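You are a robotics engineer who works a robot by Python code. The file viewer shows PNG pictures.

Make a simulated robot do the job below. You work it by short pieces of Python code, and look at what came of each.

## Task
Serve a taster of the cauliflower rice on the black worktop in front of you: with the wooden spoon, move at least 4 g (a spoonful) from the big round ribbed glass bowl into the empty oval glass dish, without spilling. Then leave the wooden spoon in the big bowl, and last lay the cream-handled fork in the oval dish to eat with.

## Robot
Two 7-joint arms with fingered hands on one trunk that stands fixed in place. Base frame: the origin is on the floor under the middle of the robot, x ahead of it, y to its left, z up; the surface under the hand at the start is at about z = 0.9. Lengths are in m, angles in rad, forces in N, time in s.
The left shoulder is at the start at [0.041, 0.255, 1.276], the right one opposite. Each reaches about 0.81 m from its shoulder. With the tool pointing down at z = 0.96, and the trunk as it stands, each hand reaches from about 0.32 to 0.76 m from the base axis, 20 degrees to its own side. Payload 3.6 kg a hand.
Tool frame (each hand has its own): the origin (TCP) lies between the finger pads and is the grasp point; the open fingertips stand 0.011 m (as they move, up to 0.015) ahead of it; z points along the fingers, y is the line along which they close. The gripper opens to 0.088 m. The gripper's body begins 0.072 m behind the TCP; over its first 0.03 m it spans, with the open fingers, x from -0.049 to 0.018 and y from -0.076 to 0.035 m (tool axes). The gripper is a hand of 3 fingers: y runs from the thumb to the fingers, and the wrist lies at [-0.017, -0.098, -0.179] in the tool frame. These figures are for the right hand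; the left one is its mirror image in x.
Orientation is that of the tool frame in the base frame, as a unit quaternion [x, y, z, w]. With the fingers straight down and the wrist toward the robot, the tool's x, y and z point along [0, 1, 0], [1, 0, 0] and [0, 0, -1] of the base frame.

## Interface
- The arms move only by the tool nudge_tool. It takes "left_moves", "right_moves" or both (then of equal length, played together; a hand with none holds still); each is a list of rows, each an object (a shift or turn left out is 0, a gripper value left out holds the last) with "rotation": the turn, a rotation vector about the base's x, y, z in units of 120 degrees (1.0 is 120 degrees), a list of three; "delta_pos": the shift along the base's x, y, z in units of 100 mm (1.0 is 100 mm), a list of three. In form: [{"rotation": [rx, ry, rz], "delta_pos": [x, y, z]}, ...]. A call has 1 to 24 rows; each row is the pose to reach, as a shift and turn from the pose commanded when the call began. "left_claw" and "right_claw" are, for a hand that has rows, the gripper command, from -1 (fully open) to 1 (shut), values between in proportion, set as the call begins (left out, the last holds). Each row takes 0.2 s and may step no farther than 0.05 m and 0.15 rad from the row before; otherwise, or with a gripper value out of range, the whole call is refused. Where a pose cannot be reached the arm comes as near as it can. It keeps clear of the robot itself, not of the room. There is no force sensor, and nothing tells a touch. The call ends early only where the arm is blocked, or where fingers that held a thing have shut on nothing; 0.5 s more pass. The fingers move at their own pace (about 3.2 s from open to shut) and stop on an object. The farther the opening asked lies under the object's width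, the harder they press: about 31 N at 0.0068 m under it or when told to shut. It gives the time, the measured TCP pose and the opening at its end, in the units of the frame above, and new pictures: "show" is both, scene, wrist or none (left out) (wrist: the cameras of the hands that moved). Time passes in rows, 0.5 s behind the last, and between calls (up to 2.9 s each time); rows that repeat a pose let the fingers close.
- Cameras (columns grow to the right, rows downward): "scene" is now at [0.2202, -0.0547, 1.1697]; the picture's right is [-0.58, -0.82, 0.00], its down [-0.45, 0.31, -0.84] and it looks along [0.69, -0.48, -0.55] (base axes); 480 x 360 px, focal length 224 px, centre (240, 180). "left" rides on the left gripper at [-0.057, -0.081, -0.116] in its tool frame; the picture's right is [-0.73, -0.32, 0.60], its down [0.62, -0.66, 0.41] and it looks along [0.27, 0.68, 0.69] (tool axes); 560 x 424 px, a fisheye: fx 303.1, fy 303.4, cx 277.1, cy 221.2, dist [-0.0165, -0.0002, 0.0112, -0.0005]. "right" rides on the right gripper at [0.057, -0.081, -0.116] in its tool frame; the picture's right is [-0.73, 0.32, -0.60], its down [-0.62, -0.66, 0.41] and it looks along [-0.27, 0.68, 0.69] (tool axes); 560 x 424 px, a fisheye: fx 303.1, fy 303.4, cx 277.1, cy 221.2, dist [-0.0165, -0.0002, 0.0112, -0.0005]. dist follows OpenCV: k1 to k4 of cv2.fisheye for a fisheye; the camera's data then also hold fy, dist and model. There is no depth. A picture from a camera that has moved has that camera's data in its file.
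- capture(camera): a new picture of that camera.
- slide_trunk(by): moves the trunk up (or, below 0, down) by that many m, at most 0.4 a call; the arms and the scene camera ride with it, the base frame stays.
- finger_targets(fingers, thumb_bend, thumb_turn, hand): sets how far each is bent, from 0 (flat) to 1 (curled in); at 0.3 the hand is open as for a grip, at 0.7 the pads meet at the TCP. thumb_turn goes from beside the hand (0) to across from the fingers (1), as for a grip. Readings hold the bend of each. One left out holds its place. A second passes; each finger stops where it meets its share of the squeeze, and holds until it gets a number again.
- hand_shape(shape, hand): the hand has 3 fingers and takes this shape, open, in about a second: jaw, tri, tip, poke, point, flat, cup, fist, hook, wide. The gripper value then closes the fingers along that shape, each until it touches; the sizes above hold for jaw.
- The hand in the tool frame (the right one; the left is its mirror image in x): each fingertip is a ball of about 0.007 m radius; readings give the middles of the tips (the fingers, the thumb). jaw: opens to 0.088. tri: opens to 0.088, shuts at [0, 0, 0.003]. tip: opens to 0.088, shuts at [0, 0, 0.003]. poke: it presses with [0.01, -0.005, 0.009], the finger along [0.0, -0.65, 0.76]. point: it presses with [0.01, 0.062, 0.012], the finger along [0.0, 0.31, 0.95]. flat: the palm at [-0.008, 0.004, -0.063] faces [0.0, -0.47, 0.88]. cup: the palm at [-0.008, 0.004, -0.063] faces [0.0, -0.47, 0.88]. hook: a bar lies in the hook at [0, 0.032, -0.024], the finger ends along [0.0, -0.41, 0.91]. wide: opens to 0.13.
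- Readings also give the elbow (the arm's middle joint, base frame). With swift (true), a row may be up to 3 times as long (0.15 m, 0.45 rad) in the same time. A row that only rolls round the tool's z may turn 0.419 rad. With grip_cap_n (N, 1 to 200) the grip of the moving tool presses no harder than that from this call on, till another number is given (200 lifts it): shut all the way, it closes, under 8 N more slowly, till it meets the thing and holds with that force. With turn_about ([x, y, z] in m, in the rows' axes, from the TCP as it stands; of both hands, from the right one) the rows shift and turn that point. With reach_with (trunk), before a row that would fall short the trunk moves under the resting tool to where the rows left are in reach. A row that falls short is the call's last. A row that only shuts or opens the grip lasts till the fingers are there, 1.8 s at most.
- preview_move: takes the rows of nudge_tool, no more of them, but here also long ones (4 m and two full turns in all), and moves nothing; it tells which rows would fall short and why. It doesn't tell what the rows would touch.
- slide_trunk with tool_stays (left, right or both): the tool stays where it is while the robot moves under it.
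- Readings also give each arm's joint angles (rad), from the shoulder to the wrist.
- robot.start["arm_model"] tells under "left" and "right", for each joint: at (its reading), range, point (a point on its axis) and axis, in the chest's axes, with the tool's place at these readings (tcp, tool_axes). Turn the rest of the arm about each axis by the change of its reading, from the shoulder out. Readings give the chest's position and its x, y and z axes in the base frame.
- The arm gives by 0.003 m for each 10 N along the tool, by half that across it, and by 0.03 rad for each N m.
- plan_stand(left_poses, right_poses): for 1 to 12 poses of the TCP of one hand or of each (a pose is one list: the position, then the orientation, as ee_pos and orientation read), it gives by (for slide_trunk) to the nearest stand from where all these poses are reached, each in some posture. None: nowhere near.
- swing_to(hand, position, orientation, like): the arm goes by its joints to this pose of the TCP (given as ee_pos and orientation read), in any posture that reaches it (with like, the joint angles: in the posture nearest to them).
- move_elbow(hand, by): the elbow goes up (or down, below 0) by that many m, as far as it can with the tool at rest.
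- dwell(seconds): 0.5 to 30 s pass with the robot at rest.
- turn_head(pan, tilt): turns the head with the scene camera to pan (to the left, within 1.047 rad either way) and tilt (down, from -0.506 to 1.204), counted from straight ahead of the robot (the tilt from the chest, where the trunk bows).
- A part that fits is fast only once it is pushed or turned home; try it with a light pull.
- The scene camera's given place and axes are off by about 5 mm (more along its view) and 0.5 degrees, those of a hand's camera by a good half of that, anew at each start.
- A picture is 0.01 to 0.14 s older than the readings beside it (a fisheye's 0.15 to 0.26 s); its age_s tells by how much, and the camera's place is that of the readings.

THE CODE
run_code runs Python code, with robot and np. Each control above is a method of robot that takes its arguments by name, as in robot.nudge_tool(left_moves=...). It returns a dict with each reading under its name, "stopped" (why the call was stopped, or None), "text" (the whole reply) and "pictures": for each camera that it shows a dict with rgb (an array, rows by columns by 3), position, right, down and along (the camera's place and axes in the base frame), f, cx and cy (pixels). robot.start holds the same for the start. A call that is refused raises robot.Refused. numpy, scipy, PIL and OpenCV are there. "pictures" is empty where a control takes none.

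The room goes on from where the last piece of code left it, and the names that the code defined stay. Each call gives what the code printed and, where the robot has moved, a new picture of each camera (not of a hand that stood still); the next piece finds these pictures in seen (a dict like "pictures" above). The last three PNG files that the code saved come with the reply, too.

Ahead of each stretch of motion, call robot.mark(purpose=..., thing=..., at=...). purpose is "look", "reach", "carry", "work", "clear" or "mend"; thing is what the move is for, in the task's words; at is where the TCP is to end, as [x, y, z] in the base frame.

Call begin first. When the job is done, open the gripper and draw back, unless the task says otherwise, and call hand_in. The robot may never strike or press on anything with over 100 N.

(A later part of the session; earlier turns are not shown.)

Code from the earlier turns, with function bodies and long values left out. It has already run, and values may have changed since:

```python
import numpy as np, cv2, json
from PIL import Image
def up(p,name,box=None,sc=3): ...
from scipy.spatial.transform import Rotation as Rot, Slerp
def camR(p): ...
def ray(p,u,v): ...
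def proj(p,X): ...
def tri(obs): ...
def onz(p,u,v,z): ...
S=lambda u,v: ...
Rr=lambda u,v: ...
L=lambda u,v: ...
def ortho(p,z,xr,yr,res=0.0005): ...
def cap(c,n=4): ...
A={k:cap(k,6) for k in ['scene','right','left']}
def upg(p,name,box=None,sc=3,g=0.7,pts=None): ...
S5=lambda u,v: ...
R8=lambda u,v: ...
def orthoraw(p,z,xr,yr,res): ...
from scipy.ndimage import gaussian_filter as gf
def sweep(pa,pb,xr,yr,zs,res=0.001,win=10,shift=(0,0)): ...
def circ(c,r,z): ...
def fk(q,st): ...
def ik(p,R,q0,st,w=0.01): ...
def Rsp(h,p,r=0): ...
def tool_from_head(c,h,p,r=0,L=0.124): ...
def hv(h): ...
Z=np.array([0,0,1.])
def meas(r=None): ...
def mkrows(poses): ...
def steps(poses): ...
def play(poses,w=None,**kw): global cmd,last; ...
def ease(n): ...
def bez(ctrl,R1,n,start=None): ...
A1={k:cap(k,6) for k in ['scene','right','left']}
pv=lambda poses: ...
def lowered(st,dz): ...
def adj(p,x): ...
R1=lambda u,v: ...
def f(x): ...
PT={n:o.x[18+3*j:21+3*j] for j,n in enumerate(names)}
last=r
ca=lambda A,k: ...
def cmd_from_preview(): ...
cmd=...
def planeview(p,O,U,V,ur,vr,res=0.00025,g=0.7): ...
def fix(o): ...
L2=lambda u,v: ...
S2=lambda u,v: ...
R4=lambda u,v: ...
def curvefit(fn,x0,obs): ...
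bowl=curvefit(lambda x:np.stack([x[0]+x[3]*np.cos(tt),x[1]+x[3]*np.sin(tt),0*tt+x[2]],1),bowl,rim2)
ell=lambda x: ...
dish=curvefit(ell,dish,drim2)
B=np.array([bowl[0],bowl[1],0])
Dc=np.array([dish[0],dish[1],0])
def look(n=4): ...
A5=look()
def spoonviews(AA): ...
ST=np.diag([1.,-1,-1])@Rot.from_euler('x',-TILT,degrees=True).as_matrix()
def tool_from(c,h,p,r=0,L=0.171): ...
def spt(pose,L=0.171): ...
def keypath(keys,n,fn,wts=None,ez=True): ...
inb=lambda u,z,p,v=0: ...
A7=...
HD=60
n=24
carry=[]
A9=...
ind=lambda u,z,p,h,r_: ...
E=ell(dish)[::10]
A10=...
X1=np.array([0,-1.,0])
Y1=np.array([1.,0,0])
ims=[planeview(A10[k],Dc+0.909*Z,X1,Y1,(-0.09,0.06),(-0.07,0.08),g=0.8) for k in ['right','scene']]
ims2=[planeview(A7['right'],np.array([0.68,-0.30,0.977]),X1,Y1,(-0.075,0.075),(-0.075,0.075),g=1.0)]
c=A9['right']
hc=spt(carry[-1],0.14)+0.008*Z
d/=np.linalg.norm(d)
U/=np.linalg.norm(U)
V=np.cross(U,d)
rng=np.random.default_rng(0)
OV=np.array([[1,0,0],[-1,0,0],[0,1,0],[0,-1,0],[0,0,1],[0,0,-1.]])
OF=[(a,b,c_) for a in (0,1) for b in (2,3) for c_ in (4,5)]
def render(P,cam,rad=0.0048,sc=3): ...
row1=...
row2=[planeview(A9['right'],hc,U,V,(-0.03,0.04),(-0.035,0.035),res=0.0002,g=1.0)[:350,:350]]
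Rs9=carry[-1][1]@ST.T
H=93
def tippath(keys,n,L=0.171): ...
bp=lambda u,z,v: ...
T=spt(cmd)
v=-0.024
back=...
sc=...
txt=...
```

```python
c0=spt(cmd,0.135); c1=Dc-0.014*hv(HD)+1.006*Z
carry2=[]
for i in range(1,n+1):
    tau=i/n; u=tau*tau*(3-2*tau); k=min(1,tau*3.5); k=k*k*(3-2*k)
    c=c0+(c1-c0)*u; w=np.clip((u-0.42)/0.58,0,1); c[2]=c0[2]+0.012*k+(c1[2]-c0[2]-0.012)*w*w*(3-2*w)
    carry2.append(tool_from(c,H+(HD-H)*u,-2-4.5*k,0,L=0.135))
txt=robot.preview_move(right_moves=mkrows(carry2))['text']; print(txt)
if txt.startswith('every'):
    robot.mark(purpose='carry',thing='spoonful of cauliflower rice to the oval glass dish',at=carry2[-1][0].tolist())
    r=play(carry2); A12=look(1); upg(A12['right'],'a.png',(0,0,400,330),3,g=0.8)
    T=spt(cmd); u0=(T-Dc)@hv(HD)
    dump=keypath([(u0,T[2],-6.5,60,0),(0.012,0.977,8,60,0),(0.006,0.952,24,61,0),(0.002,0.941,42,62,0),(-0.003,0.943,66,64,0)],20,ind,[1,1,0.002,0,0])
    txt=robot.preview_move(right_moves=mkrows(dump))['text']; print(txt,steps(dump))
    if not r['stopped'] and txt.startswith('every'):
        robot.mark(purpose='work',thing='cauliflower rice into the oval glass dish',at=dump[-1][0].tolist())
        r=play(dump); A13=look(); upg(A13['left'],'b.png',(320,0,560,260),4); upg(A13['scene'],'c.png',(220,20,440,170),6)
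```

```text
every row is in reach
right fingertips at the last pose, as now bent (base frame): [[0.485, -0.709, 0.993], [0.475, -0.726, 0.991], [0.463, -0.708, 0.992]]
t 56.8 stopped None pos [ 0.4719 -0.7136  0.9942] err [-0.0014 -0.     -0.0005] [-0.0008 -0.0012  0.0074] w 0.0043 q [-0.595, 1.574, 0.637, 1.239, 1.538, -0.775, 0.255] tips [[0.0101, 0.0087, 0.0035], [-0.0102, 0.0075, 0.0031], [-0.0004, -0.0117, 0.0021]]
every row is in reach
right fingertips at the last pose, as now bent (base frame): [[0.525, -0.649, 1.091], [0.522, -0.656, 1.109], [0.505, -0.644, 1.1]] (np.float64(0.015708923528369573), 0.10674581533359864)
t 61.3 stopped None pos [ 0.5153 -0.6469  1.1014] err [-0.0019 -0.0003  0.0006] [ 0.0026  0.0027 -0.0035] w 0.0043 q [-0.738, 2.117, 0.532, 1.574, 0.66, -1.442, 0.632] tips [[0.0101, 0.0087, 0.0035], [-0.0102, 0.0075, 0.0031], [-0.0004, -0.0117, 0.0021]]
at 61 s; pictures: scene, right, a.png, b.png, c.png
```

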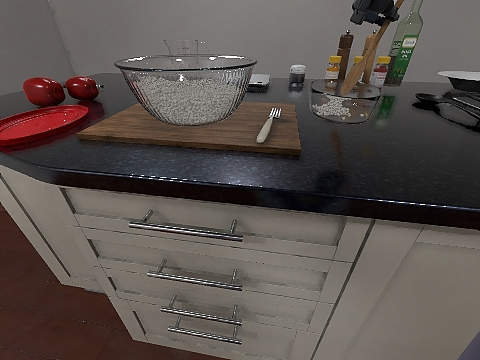

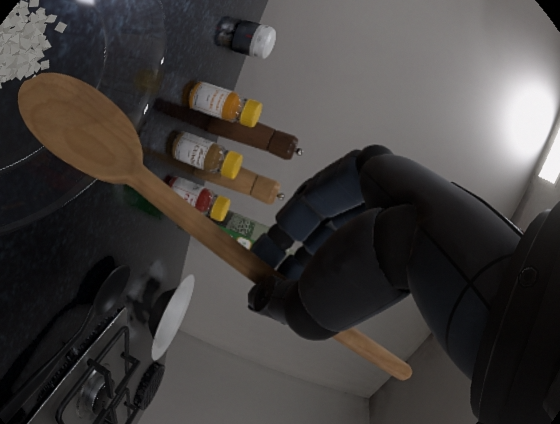

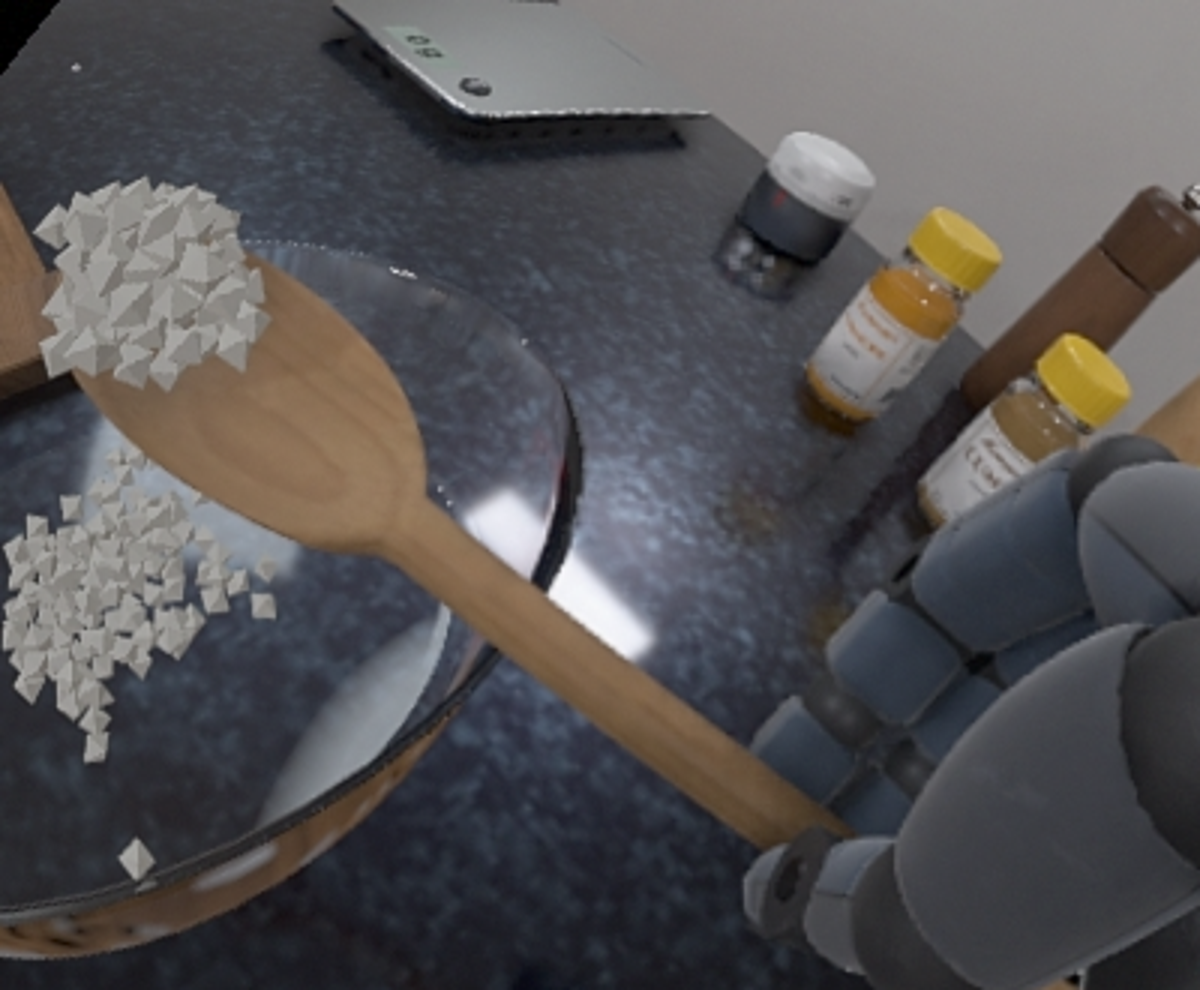

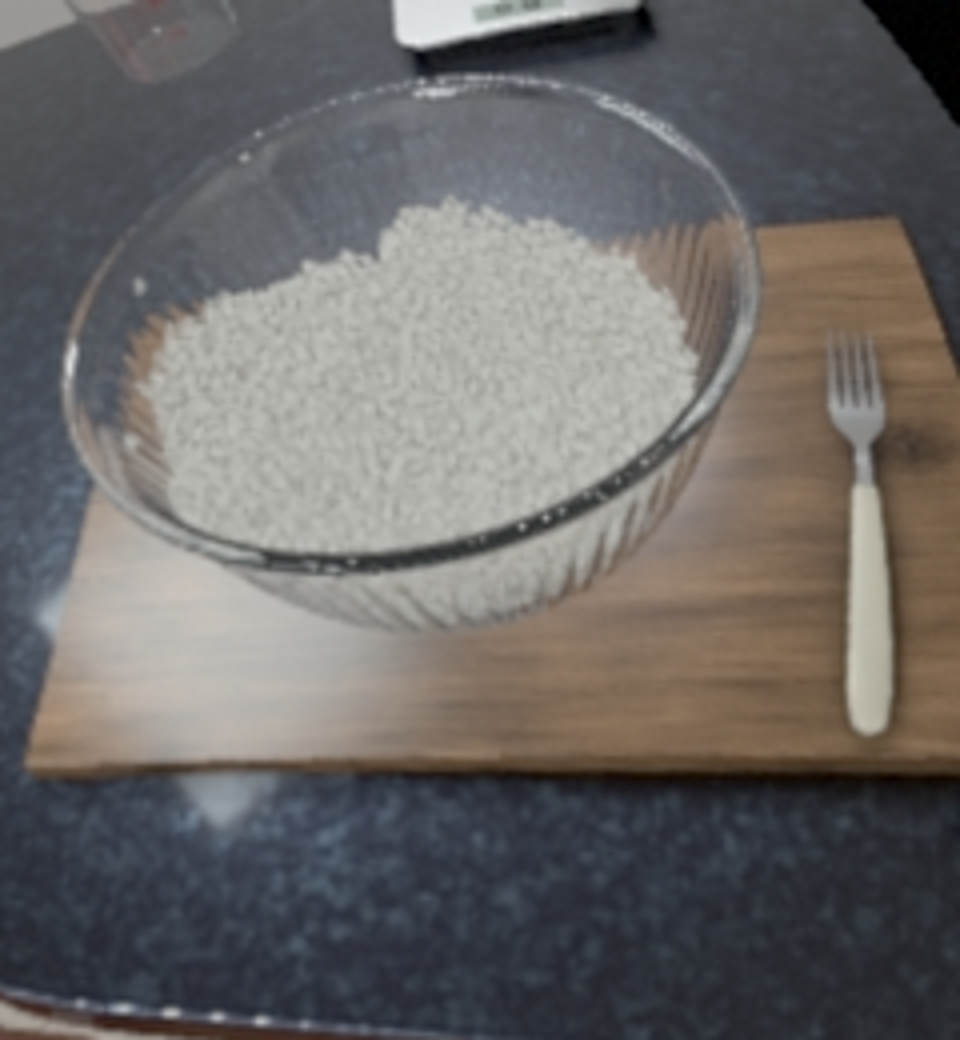

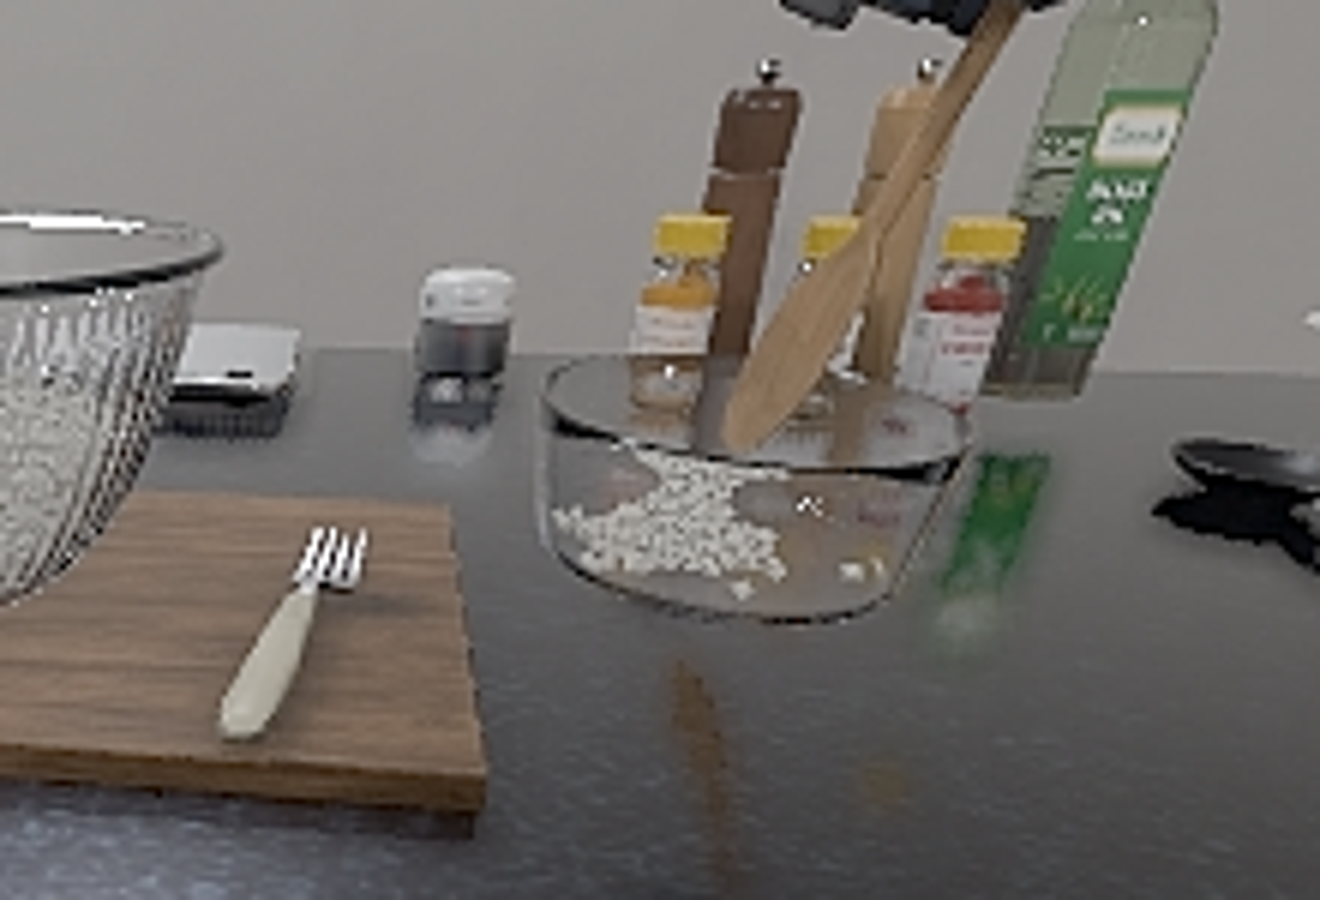

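```python
H=93; v=-0.012
T=spt(cmd)
lay=tippath([(*T,64,66),(0.549,-0.576,1.002,66,55),(0.577,-0.51,1.058,74,42),(0.635,-0.385,1.066,86,31),(*bp(-0.03,1.03,v),H,26),(*bp(0.035,0.985,v),H,22),(*bp(0.068,0.968,v),H,18.5)],23)
for q in lay:
    X=np.array([spt(q,L) for L in np.arange(-0.13,0.172,0.002)]); rr=np.linalg.norm(X[:,:2]-B[:2],axis=1)
    print(q[0],spt(q),'%.3f  grip %.3f'%(np.hypot(rr-0.131,X[:,2]-1.0257).min()-0.009,np.hypot(rr-0.131,X[:,2]-1.0257)[58:73].min()-0.014))
txt=robot.preview_move(right_moves=mkrows(lay))['text']; print(txt,steps(lay))
if txt.startswith('every'):
    robot.mark(purpose='carry',thing='wooden spoon into the big glass bowl',at=lay[-1][0].tolist())
    r=play(lay); A14=look(); spoonviews(A14); upg(A14['scene'],'b.png',(140,10,300,130),7)
```

```text
[ 0.5166 -0.648   1.1034] [ 0.5445 -0.5866  0.9462] 0.233  grip 0.286
[ 0.5151 -0.6515  1.1104] [ 0.5447 -0.5861  0.9552] 0.230  grip 0.291
[ 0.5133 -0.656   1.1209] [ 0.5454 -0.5845  0.9689] 0.224  grip 0.298
[ 0.5121 -0.6603  1.1333] [ 0.5469 -0.5809  0.9858] 0.217  grip 0.305
[ 0.5121 -0.6636  1.1454] [ 0.5493 -0.5754  1.0036] 0.209  grip 0.311
[ 0.5162 -0.6612  1.158 ] [ 0.5543 -0.5633  1.023 ] 0.195  grip 0.311
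[ 0.5264 -0.6505  1.17  ] [ 0.5632 -0.5422  1.0429] 0.173  grip 0.302
[ 0.5406 -0.6344  1.1758] [ 0.5742 -0.5165  1.0565] 0.147  grip 0.286
[ 0.5564 -0.6161  1.1726] [ 0.5857 -0.4904  1.0604] 0.121  grip 0.264
[ 0.5754 -0.5934  1.1686] [ 0.5992 -0.4608  1.0631] 0.091  grip 0.238
[ 0.5964 -0.5675  1.1642] [ 0.6138 -0.4293  1.065 ] 0.061  grip 0.209
[ 0.6178 -0.5407  1.1595] [ 0.6287 -0.3979  1.0659] 0.038  grip 0.181
[ 0.6396 -0.5146  1.1533] [ 0.6443 -0.3685  1.0644] 0.032  grip 0.154
[ 0.6651 -0.4889  1.1407] [ 0.6629 -0.3406  1.0554] 0.039  grip 0.124
[ 0.6855 -0.4642  1.1244] [ 0.6778 -0.3142  1.0426] 0.041  grip 0.095
[ 0.6932 -0.4411  1.108 ] [ 0.6835 -0.2894  1.0296] 0.039  grip 0.069
[ 0.6925 -0.4203  1.0903] [ 0.6827 -0.2669  1.0151] 0.033  grip 0.044
[ 0.6913 -0.4018  1.0718] [ 0.6814 -0.2469  0.9998] 0.025  grip 0.023
[ 0.6902 -0.3855  1.0559] [ 0.6803 -0.2291  0.9873] 0.017  grip 0.012
[ 0.6895 -0.372   1.0436] [ 0.6795 -0.214   0.9787] 0.010  grip 0.005
[ 0.689  -0.3617  1.0341] [ 0.6788 -0.2024  0.9728] 0.005  grip 0.003
[ 0.6886 -0.3552  1.0281] [ 0.6785 -0.1949  0.9692] 0.001  grip 0.007
[ 0.6885 -0.3529  1.026 ] [ 0.6783 -0.1923  0.968 ] -0.001  grip 0.009
every row is in reach
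right fingertips at the last pose, as now bent (base frame): [[0.696, -0.344, 1.021], [0.697, -0.363, 1.027], [0.677, -0.355, 1.023]] (np.float64(0.038281339251546066), 0.08430230448908031)
t 66.8 stopped None pos [ 0.6873 -0.3546  1.0243] err [-0.0012 -0.0017 -0.0017] [-0.0006  0.0011  0.0006] w 0.0042 q [-1.07, 2.491, 0.908, 1.3, 1.25, -0.81, 0.705] tips [[0.0101, 0.0087, 0.0035], [-0.0102, 0.0075, 0.0031], [-0.0004, -0.0117, 0.0021]]
scene view angle from the face normal 71.31414554878977
right view angle from the face normal 37.920965128420626
left view angle from the face normal 39.67868571379416
at 67 s; pictures: scene, right, a.png, b.png
```

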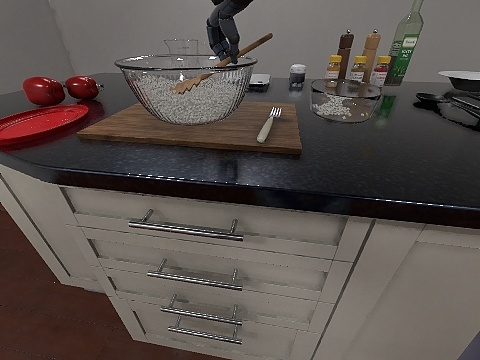

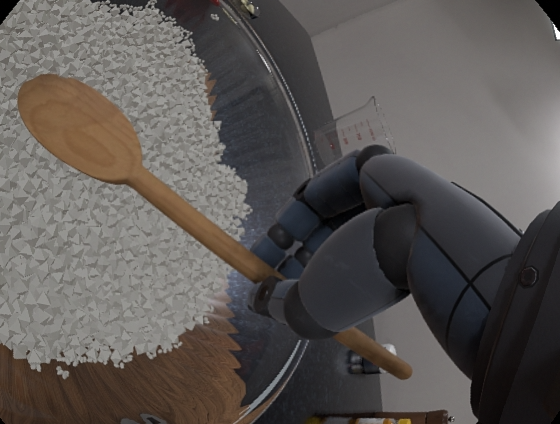

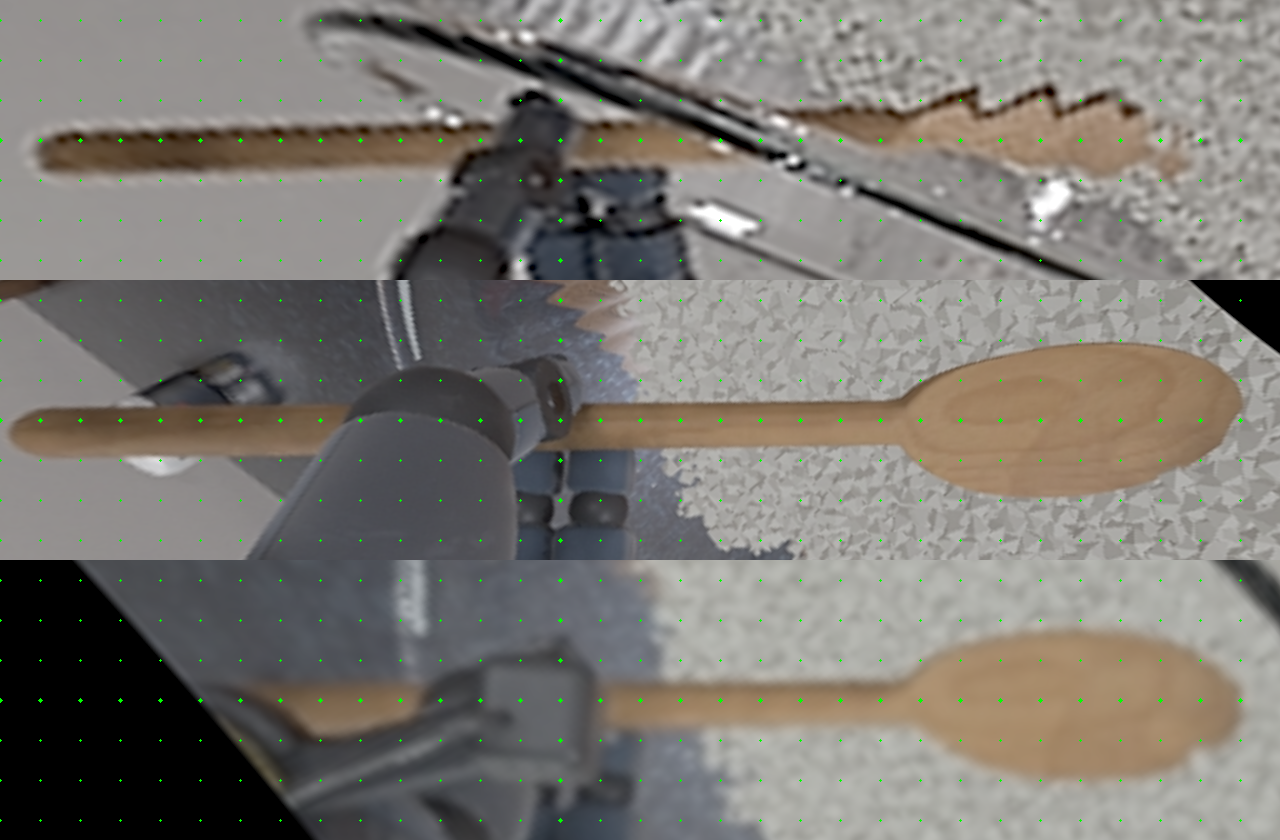

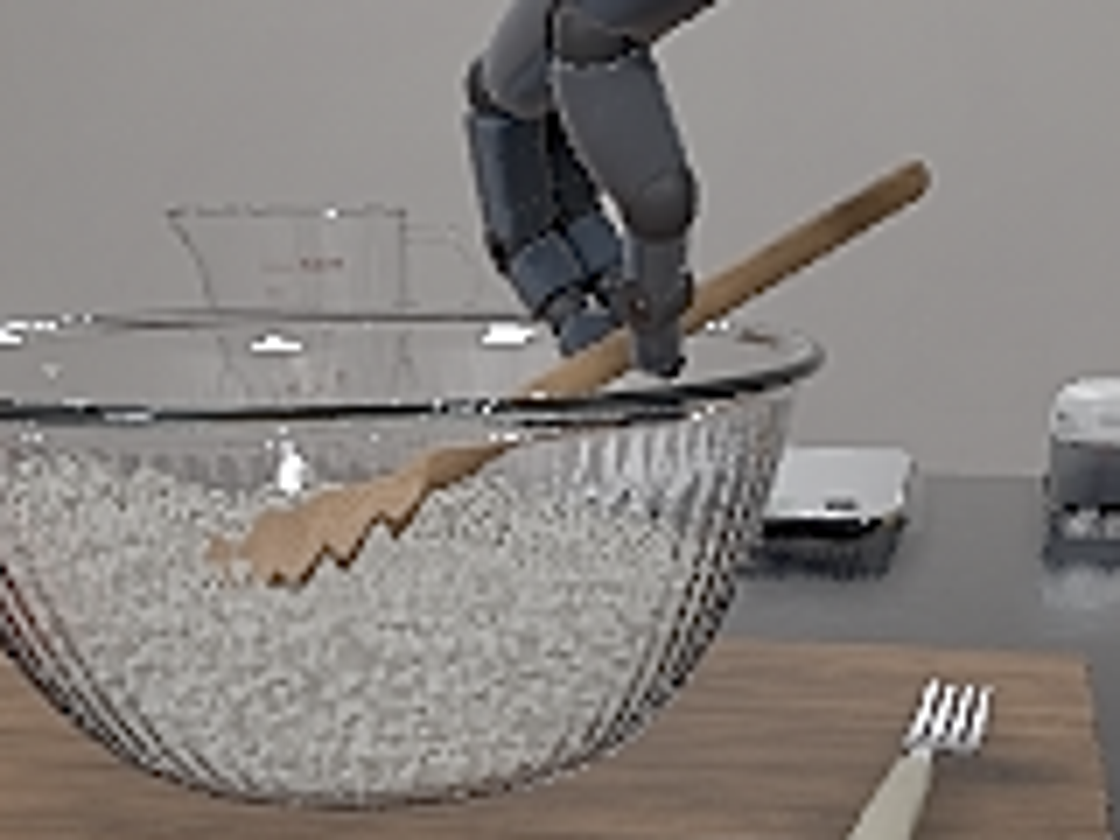

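```python
robot.mark(purpose='clear',thing='wooden spoon',at=(cmd[0]+[-0.02,0,0.06]).tolist())
r=play([tuple(cmd)],w=0.038); A15=look()
fe=PT['fork end'];fx=PT['fork tip']-fe;fx[2]=0;fx/=np.linalg.norm(fx);fy=np.cross(Z,fx); print(fx,np.degrees(np.arctan2(fx[1],fx[0])))
O=np.array([fe[0],fe[1],0.92]);ims=[]
for c in [ca(A1,'right'),A5['right'],ca(A,'right'),A13['left'],A13['scene']]:
    d=O-c['position'];nn=np.cross(fx,d);nn/=np.linalg.norm(nn);print(nn@fy,nn[2])
    ims.append(planeview(c,O,fx,nn,(-0.02,0.22),(-0.022,0.022),res=0.0002))
Image.fromarray(np.vstack(ims)).save('a.png')
dx=hv(np.degrees(dish[5]));dy=np.cross(Z,dx)
Image.fromarray(np.vstack([np.hstack([planeview(c,Dc+z*Z,dx,dy,(-0.13,0.13),(-0.09,0.09),res=0.0005) for z in [0.905,0.961]]) for c in [A9['right'],A13['right'],A5['right'],ca(A,'right')]])).save('b.png')
```

```text
t 68.5 stopped None pos [ 0.6873 -0.3546  1.0246] err [-0.0012 -0.0017 -0.0014] [-0.0006  0.0011  0.0006] w 0.0365 q [-1.068, 2.491, 0.908, 1.3, 1.251, -0.81, 0.705] tips [[0.0105, 0.0255, 0.0032], [-0.0098, 0.0259, 0.0033], [0.0002, -0.0278, 0.0018]]
[ 0.6149 -0.7886  0.    ] -52.058654592133685
0.9429087765912745 0.3330511057287547
0.9486483964088037 0.31633245168810187
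0.87806561353742 0.4785402577873195
0.9968749829794481 -0.07899536891315115
0.9081466449546113 0.4186522079933216
at 69 s; pictures: scene, right, a.png, b.png
```

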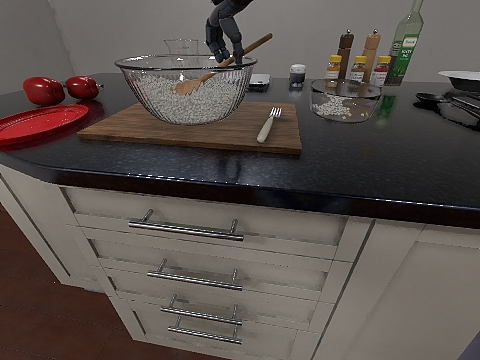

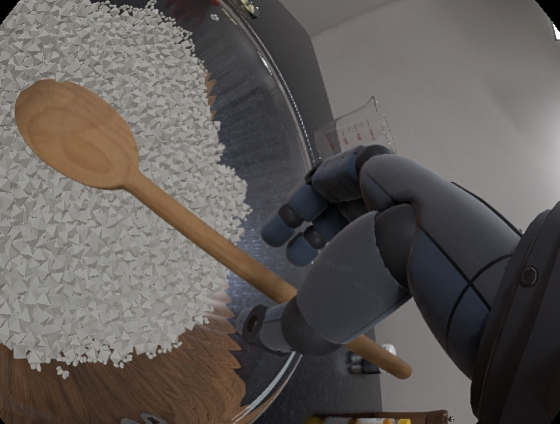

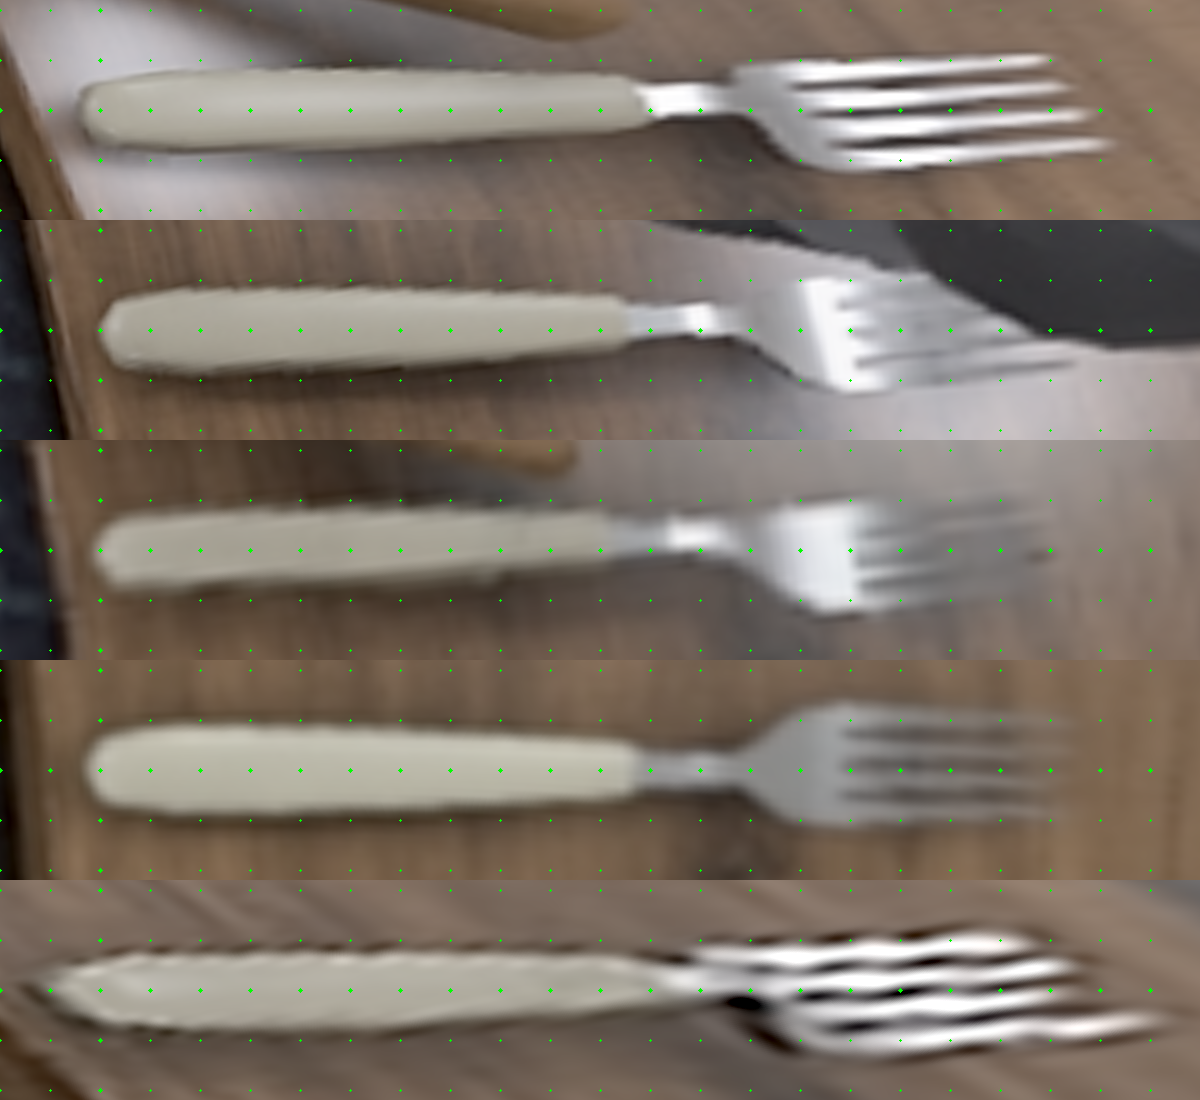

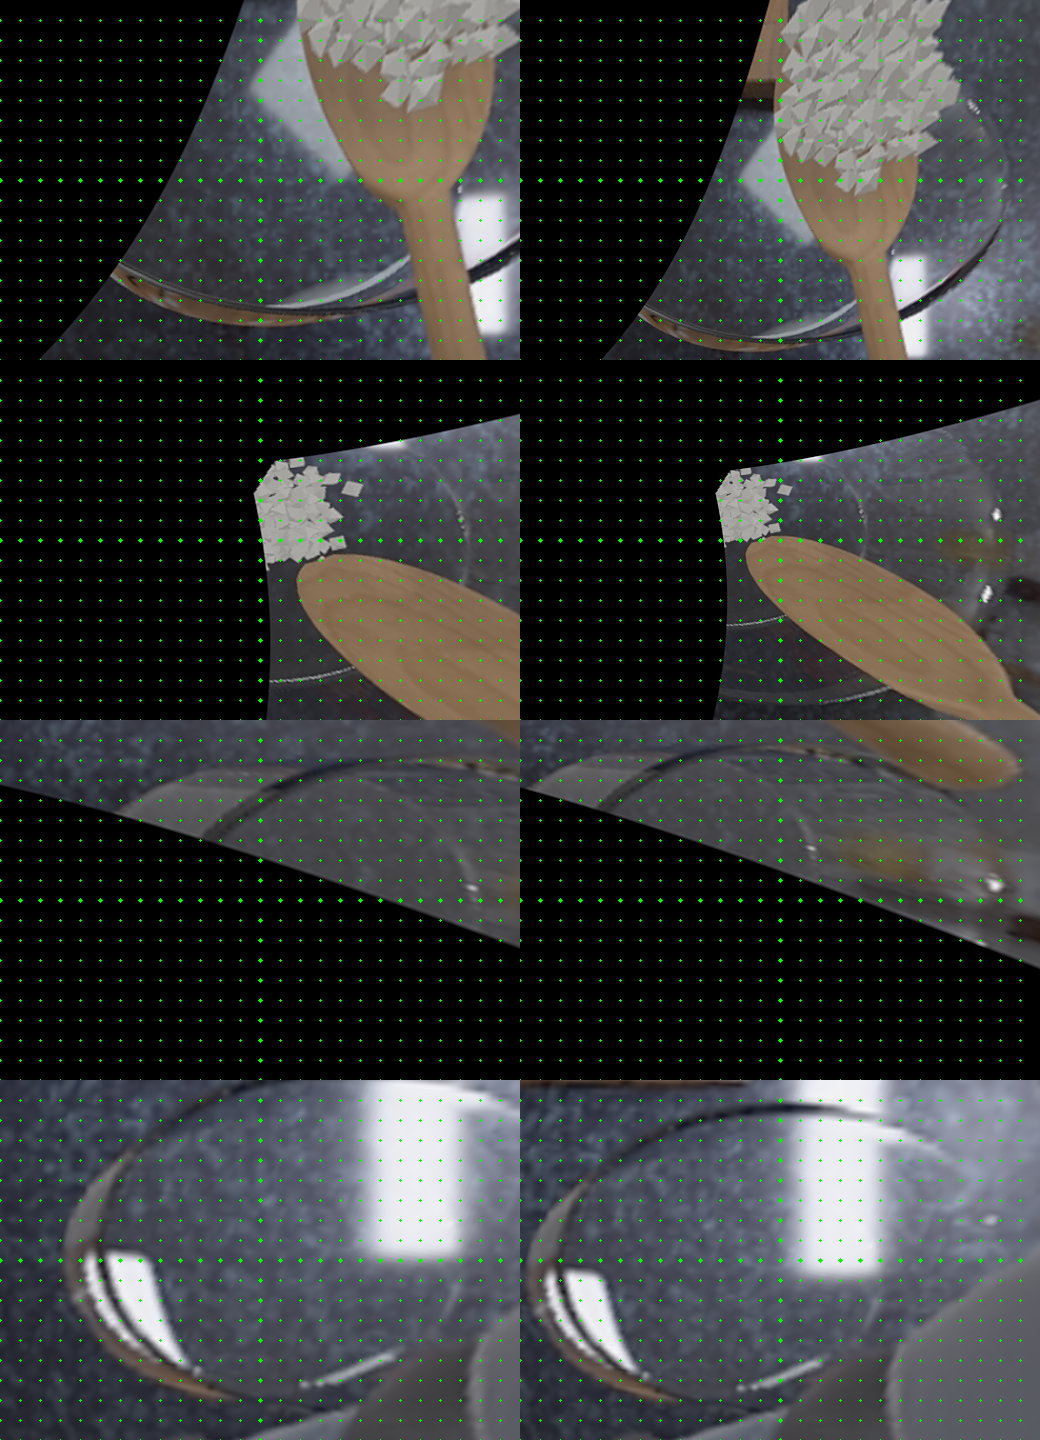

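```python
F0=np.diag([1.,-1,-1])
Fg=fe+fx*0.074; Fg[2]=0.9222
Rf=Rsp(127.9,6)@F0
Ft=Fg-Rf[:,2]*0.0028
Fpre=Ft+0.04*Z-0.008*hv(38)
tofork=bez([cmd[0]-cmd[1][:,2]*0.075+[0,-0.015,0],[0.60,-0.36,1.13],[0.47,-0.37,1.10],Fpre+0.05*Z-0.025*hv(38),Fpre],Rf,16)
hp2=np.array([[0.01,0.033,0.008],[-0.01,0.033,0.008],[0,-0.03,0.012],[0.02,0.05,-0.04],[-0.02,0.05,-0.04],[-0.049,0.035,-0.072],[0.018,0.035,-0.072],[-0.049,0.025,-0.10]])
RIM=circ(bowl,0.136,1.026)
for p,R in tofork:
    X=hp2@R.T+p; rr=np.linalg.norm(X[:,:2]-B[:2],axis=1); print(p,'%.3f'%np.hypot(rr-0.133,X[:,2]-1.026).min())
print(steps(tofork))
for hd,pt in [(135.6,0),(135.6,8),(135.6,16),(128,8)]:
    Rd=Rsp(hd,6-pt)@F0; pd=Dc-0.023*dx-0.008*dy+0.94*Z
    print(hd,pt,pd); pv(tofork[1::2]+[(Ft,Rf),(Ft+[-0.03,-0.04,0.08],Rf),(pd+0.06*Z,Rd),(pd,Rd)])
```

```text
[ 0.688  -0.3525  1.03  ] 0.027
[ 0.6856 -0.3515  1.0406] 0.028
[ 0.6792 -0.3508  1.0554] 0.030
[ 0.6663 -0.3511  1.0713] 0.037
[ 0.6459 -0.3526  1.0853] 0.047
[ 0.6188 -0.355   1.0942] 0.057
[ 0.5882 -0.3577  1.0958] 0.064
[ 0.5587 -0.3599  1.0891] 0.054
[ 0.5351 -0.3609  1.0747] 0.045
[ 0.5202 -0.3602  1.0546] 0.039
[ 0.5146 -0.3579  1.0317] 0.038
[ 0.516  -0.3545  1.0094] 0.031
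[ 0.5208 -0.3508  0.9904] 0.013
[ 0.5259 -0.3474  0.9763] 0.009
[ 0.5292 -0.3451  0.9678] 0.016
[ 0.5303 -0.3442  0.965 ] 0.019
(np.float64(0.03077637152567561), 0.059187211645204435)
135.6 0 [ 0.524  -0.5736  0.94  ]
every row is in reach
right fingertips at the last pose, as now bent (base frame): [[0.535, -0.548, 0.936], [0.549, -0.562, 0.938], [0.505, -0.593, 0.938]]
135.6 8 [ 0.524  -0.5736  0.94  ]
right hand would fall short: row 12 (row 12: joint 1, 5 at its end (1 is at the shoulder); short by 0.011 m and 0.0 rad; another posture of the arm reaches the last pose; with reach_with the robot looks for a place from which the rows are in reach)
right fingertips at the last pose, as now bent (base frame): [[0.535, -0.548, 0.937], [0.549, -0.562, 0.937], [0.505, -0.593, 0.938]]
135.6 16 [ 0.524  -0.5736  0.94  ]
right hand would fall short: row 11, 12 (row 11: joint 1, 5 at its end (1 is at the shoulder); short by 0.01 m and 0.017 rad; another posture of the arm reaches the last pose; with reach_with the robot looks for a place from which the rows are in reach)
right fingertips at the last pose, as now bent (base frame): [[0.535, -0.548, 0.939], [0.549, -0.562, 0.935], [0.505, -0.593, 0.938]]
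128 8 [ 0.524  -0.5736  0.94  ]
every row is in reach
right fingertips at the last pose, as now bent (base frame): [[0.538, -0.55, 0.937], [0.55, -0.565, 0.937], [0.503, -0.59, 0.938]]
at 69 s; pictures: scene
```

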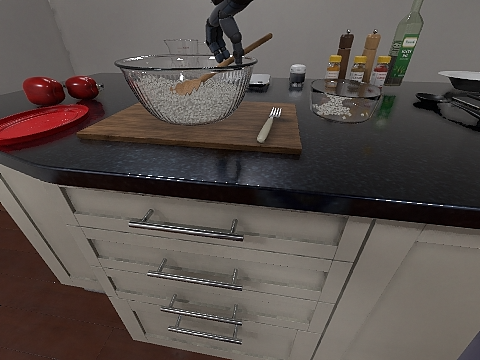

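```python
Fpre=Ft+0.032*Z-0.011*hv(38)
tofork=bez([cmd[0]-cmd[1][:,2]*0.075+[0,-0.015,0],[0.60,-0.36,1.13],[0.47,-0.37,1.10],Fpre+0.05*Z-0.025*hv(38),Fpre],Rf,16)
robot.mark(purpose='reach',thing='cream-handled fork',at=Ft.tolist())
r=play(tofork); A16=look()
fl=np.array([fe+fx*d+Z*(0.9175-fe[2]+0.062*d) for d in np.arange(0.004,0.11,0.01)])
p,R=meas(); mk=np.vstack([fl,np.array(last['right_fingertips'])@R.T+p])
upg(A16['right'],'a.png',(60,100,460,424),3,pts=mk); upg(A16['scene'],'b.png',(200,60,340,170),8,pts=mk); upg(A16['left'],'c.png',(320,0,560,220),4,pts=mk)
```

```text
t 72.8 stopped None pos [ 0.5268 -0.3473  0.9567] err [-0.0012 -0.0012 -0.0003] [-0.0027  0.0037  0.0015] w 0.0376 q [-0.883, 2.04, 0.674, 1.824, 1.676, -0.508, -0.084] tips [[0.0105, 0.0255, 0.0032], [-0.0098, 0.0259, 0.0033], [-0.0006, -0.0276, 0.0021]]
at 73 s; pictures: scene, right, a.png, b.png, c.png
```

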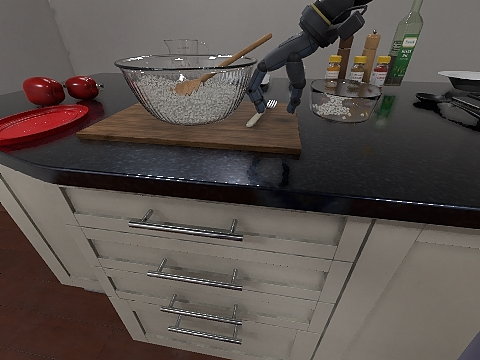

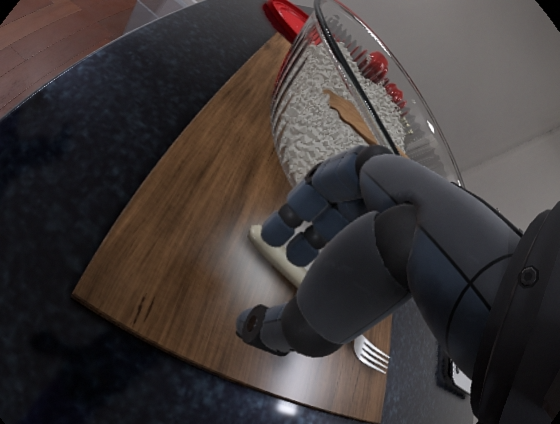

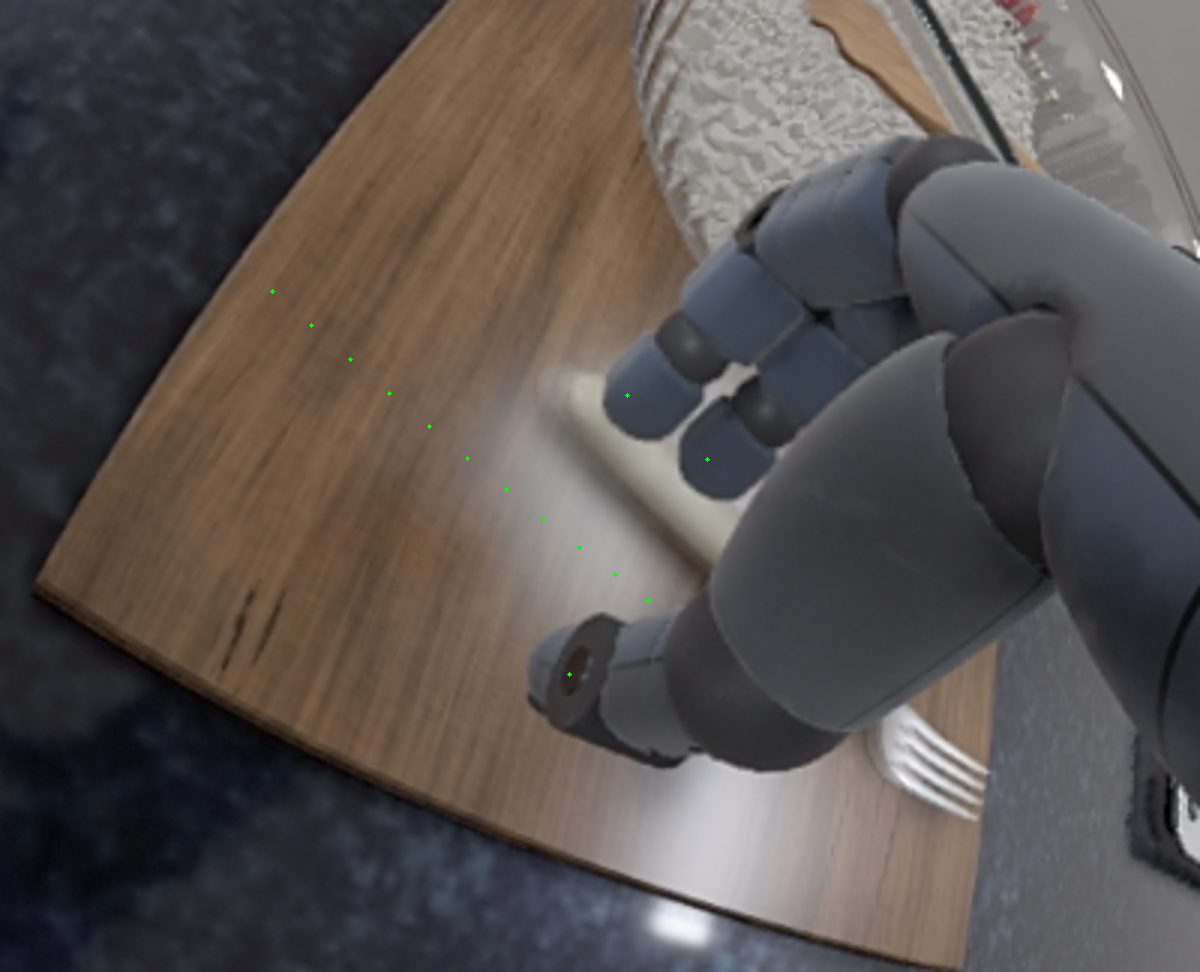

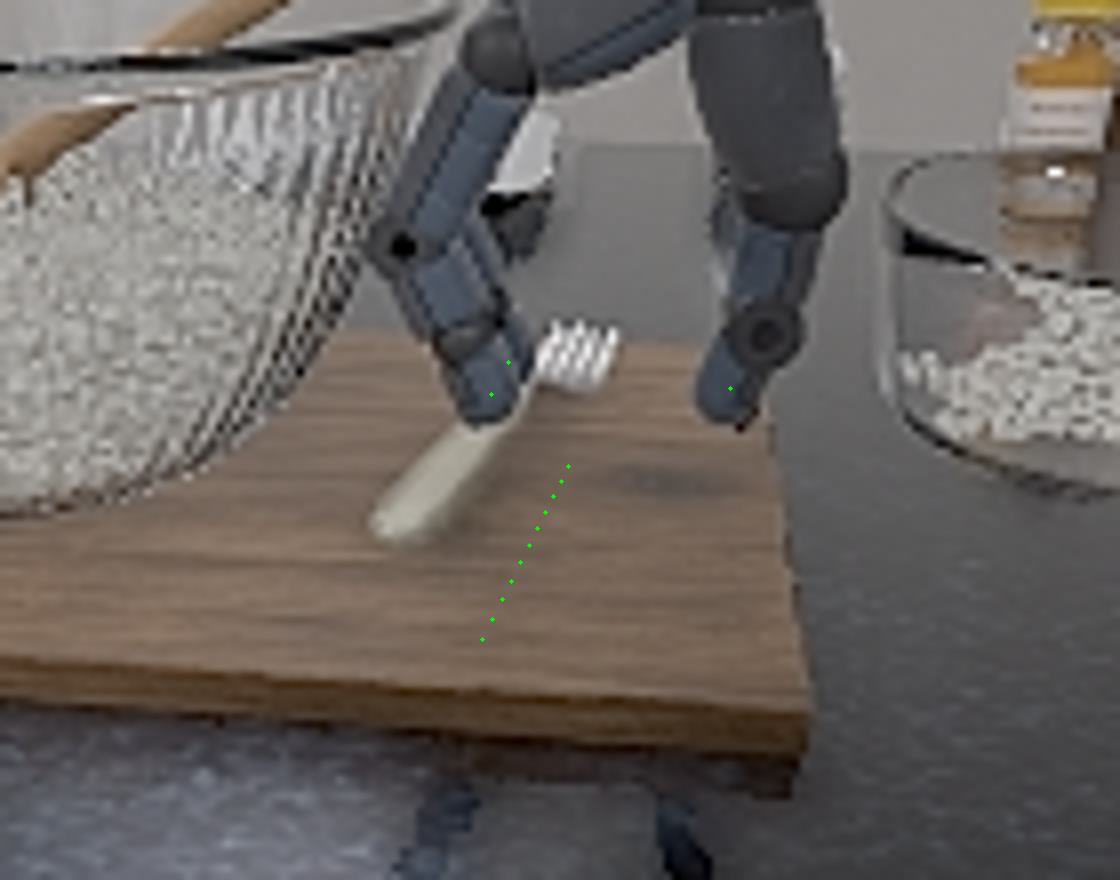

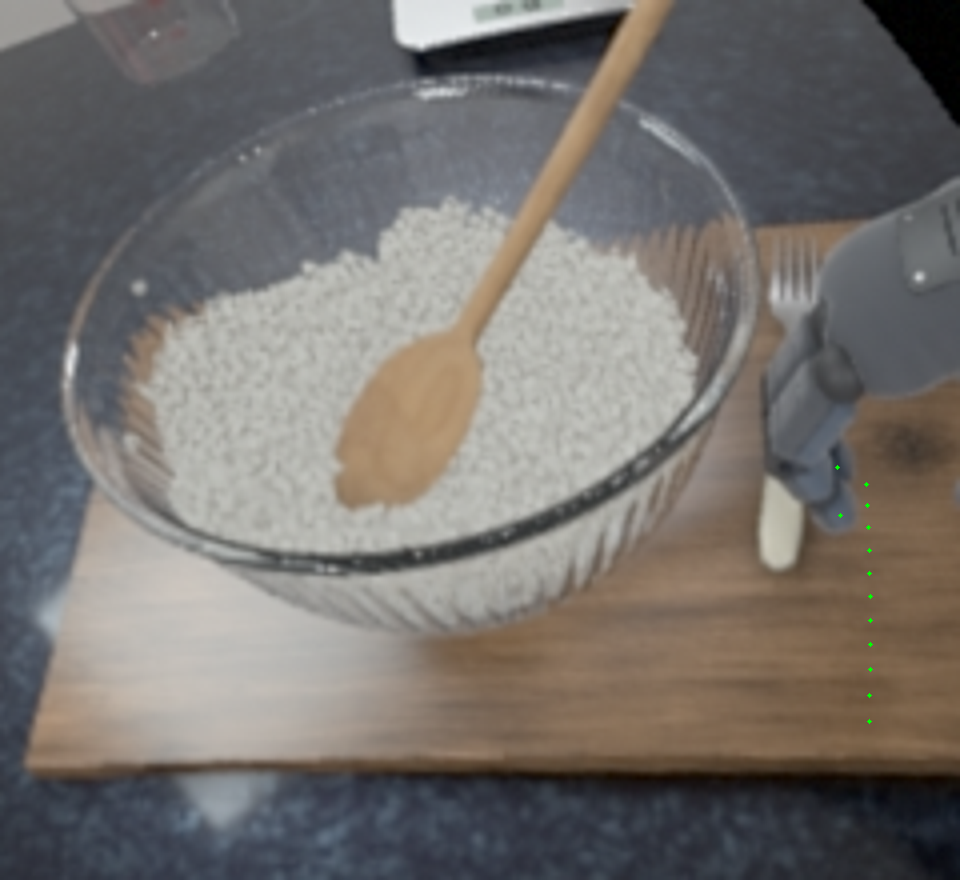

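```python
A17=look()
print([np.abs(gf(A17[k]['rgb'].mean(2),1)-gf(A16[k]['rgb'].mean(2),1)).max() for k in A17])
R6=lambda u,v:(A16['right'],60+u/3,100+v/3);S6=lambda u,v:(A16['scene'],200+u/8,60+v/8);L6=lambda u,v:(A16['left'],320+u/4,v/4)
e2=tri([R6(562,380),S6(388,533),L6(777,571)]);t2=tri([R6(984,796),S6(583,324),L6(797,238)]);print(e2,t2)
fe2=e2[0];fx2=t2[0]-fe2;fx2[2]=0;print(np.linalg.norm(fx2));fx2/=np.linalg.norm(fx2);fy2=np.cross(Z,fx2);print(np.degrees(np.arctan2(fx2[1],fx2[0])))
print('bowl centre along, across',(B-fe2)@fx2,(B-fe2)@fy2)
O=np.array([fe2[0],fe2[1],0.92]);ims=[]
for c in [A17['right'],A17['left'],A17['scene']]:
    d=O-c['position'];nn=np.cross(fx2,d);nn/=np.linalg.norm(nn);print(nn@fy2,nn[2])
    ims.append(planeview(c,O,fx2,nn,(-0.02,0.22),(-0.022,0.022),res=0.0002))
Image.fromarray(np.vstack(ims)).save('a.png')
# the hand's side outline, in the plane of the index finger
p,R=meas()
Image.fromarray(np.hstack([planeview(A17[k],p+R[:,0]*0.01,R[:,1],-R[:,2],(-0.09,0.09),(-0.03,0.14),res=0.0003) for k in ['scene','left']])).save('b.png')
for k in ['scene','left']: print(k,(A17[k]['position']-p)@R)
```

```text
[np.float64(37.9723664145006), np.float64(83.97693827722723), np.float64(38.04079482393733)]
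(array([ 0.5608, -0.31  ,  0.9156]), [array([ 0.9, -0.6]), array([0.1, 0.2]), array([0.1, 0.1])]) (array([ 0.664 , -0.4694,  0.9225]), [array([-0.8, -0.9]), array([ 0.7, -0. ]), array([-0.5, -0.4])])
0.18990510564762283
-57.05591934466986
bowl centre along, across 0.030097684016451298 0.13909937508033443
0.7340552352504409 0.6790897669685649
0.9964772283040457 0.08386377925831343
0.7273301405879157 0.6862877432916625
scene [ 0.4079 -0.0576 -0.1578]
left [ 0.2718  0.042  -0.3809]
at 74 s; pictures: a.png, b.png
```

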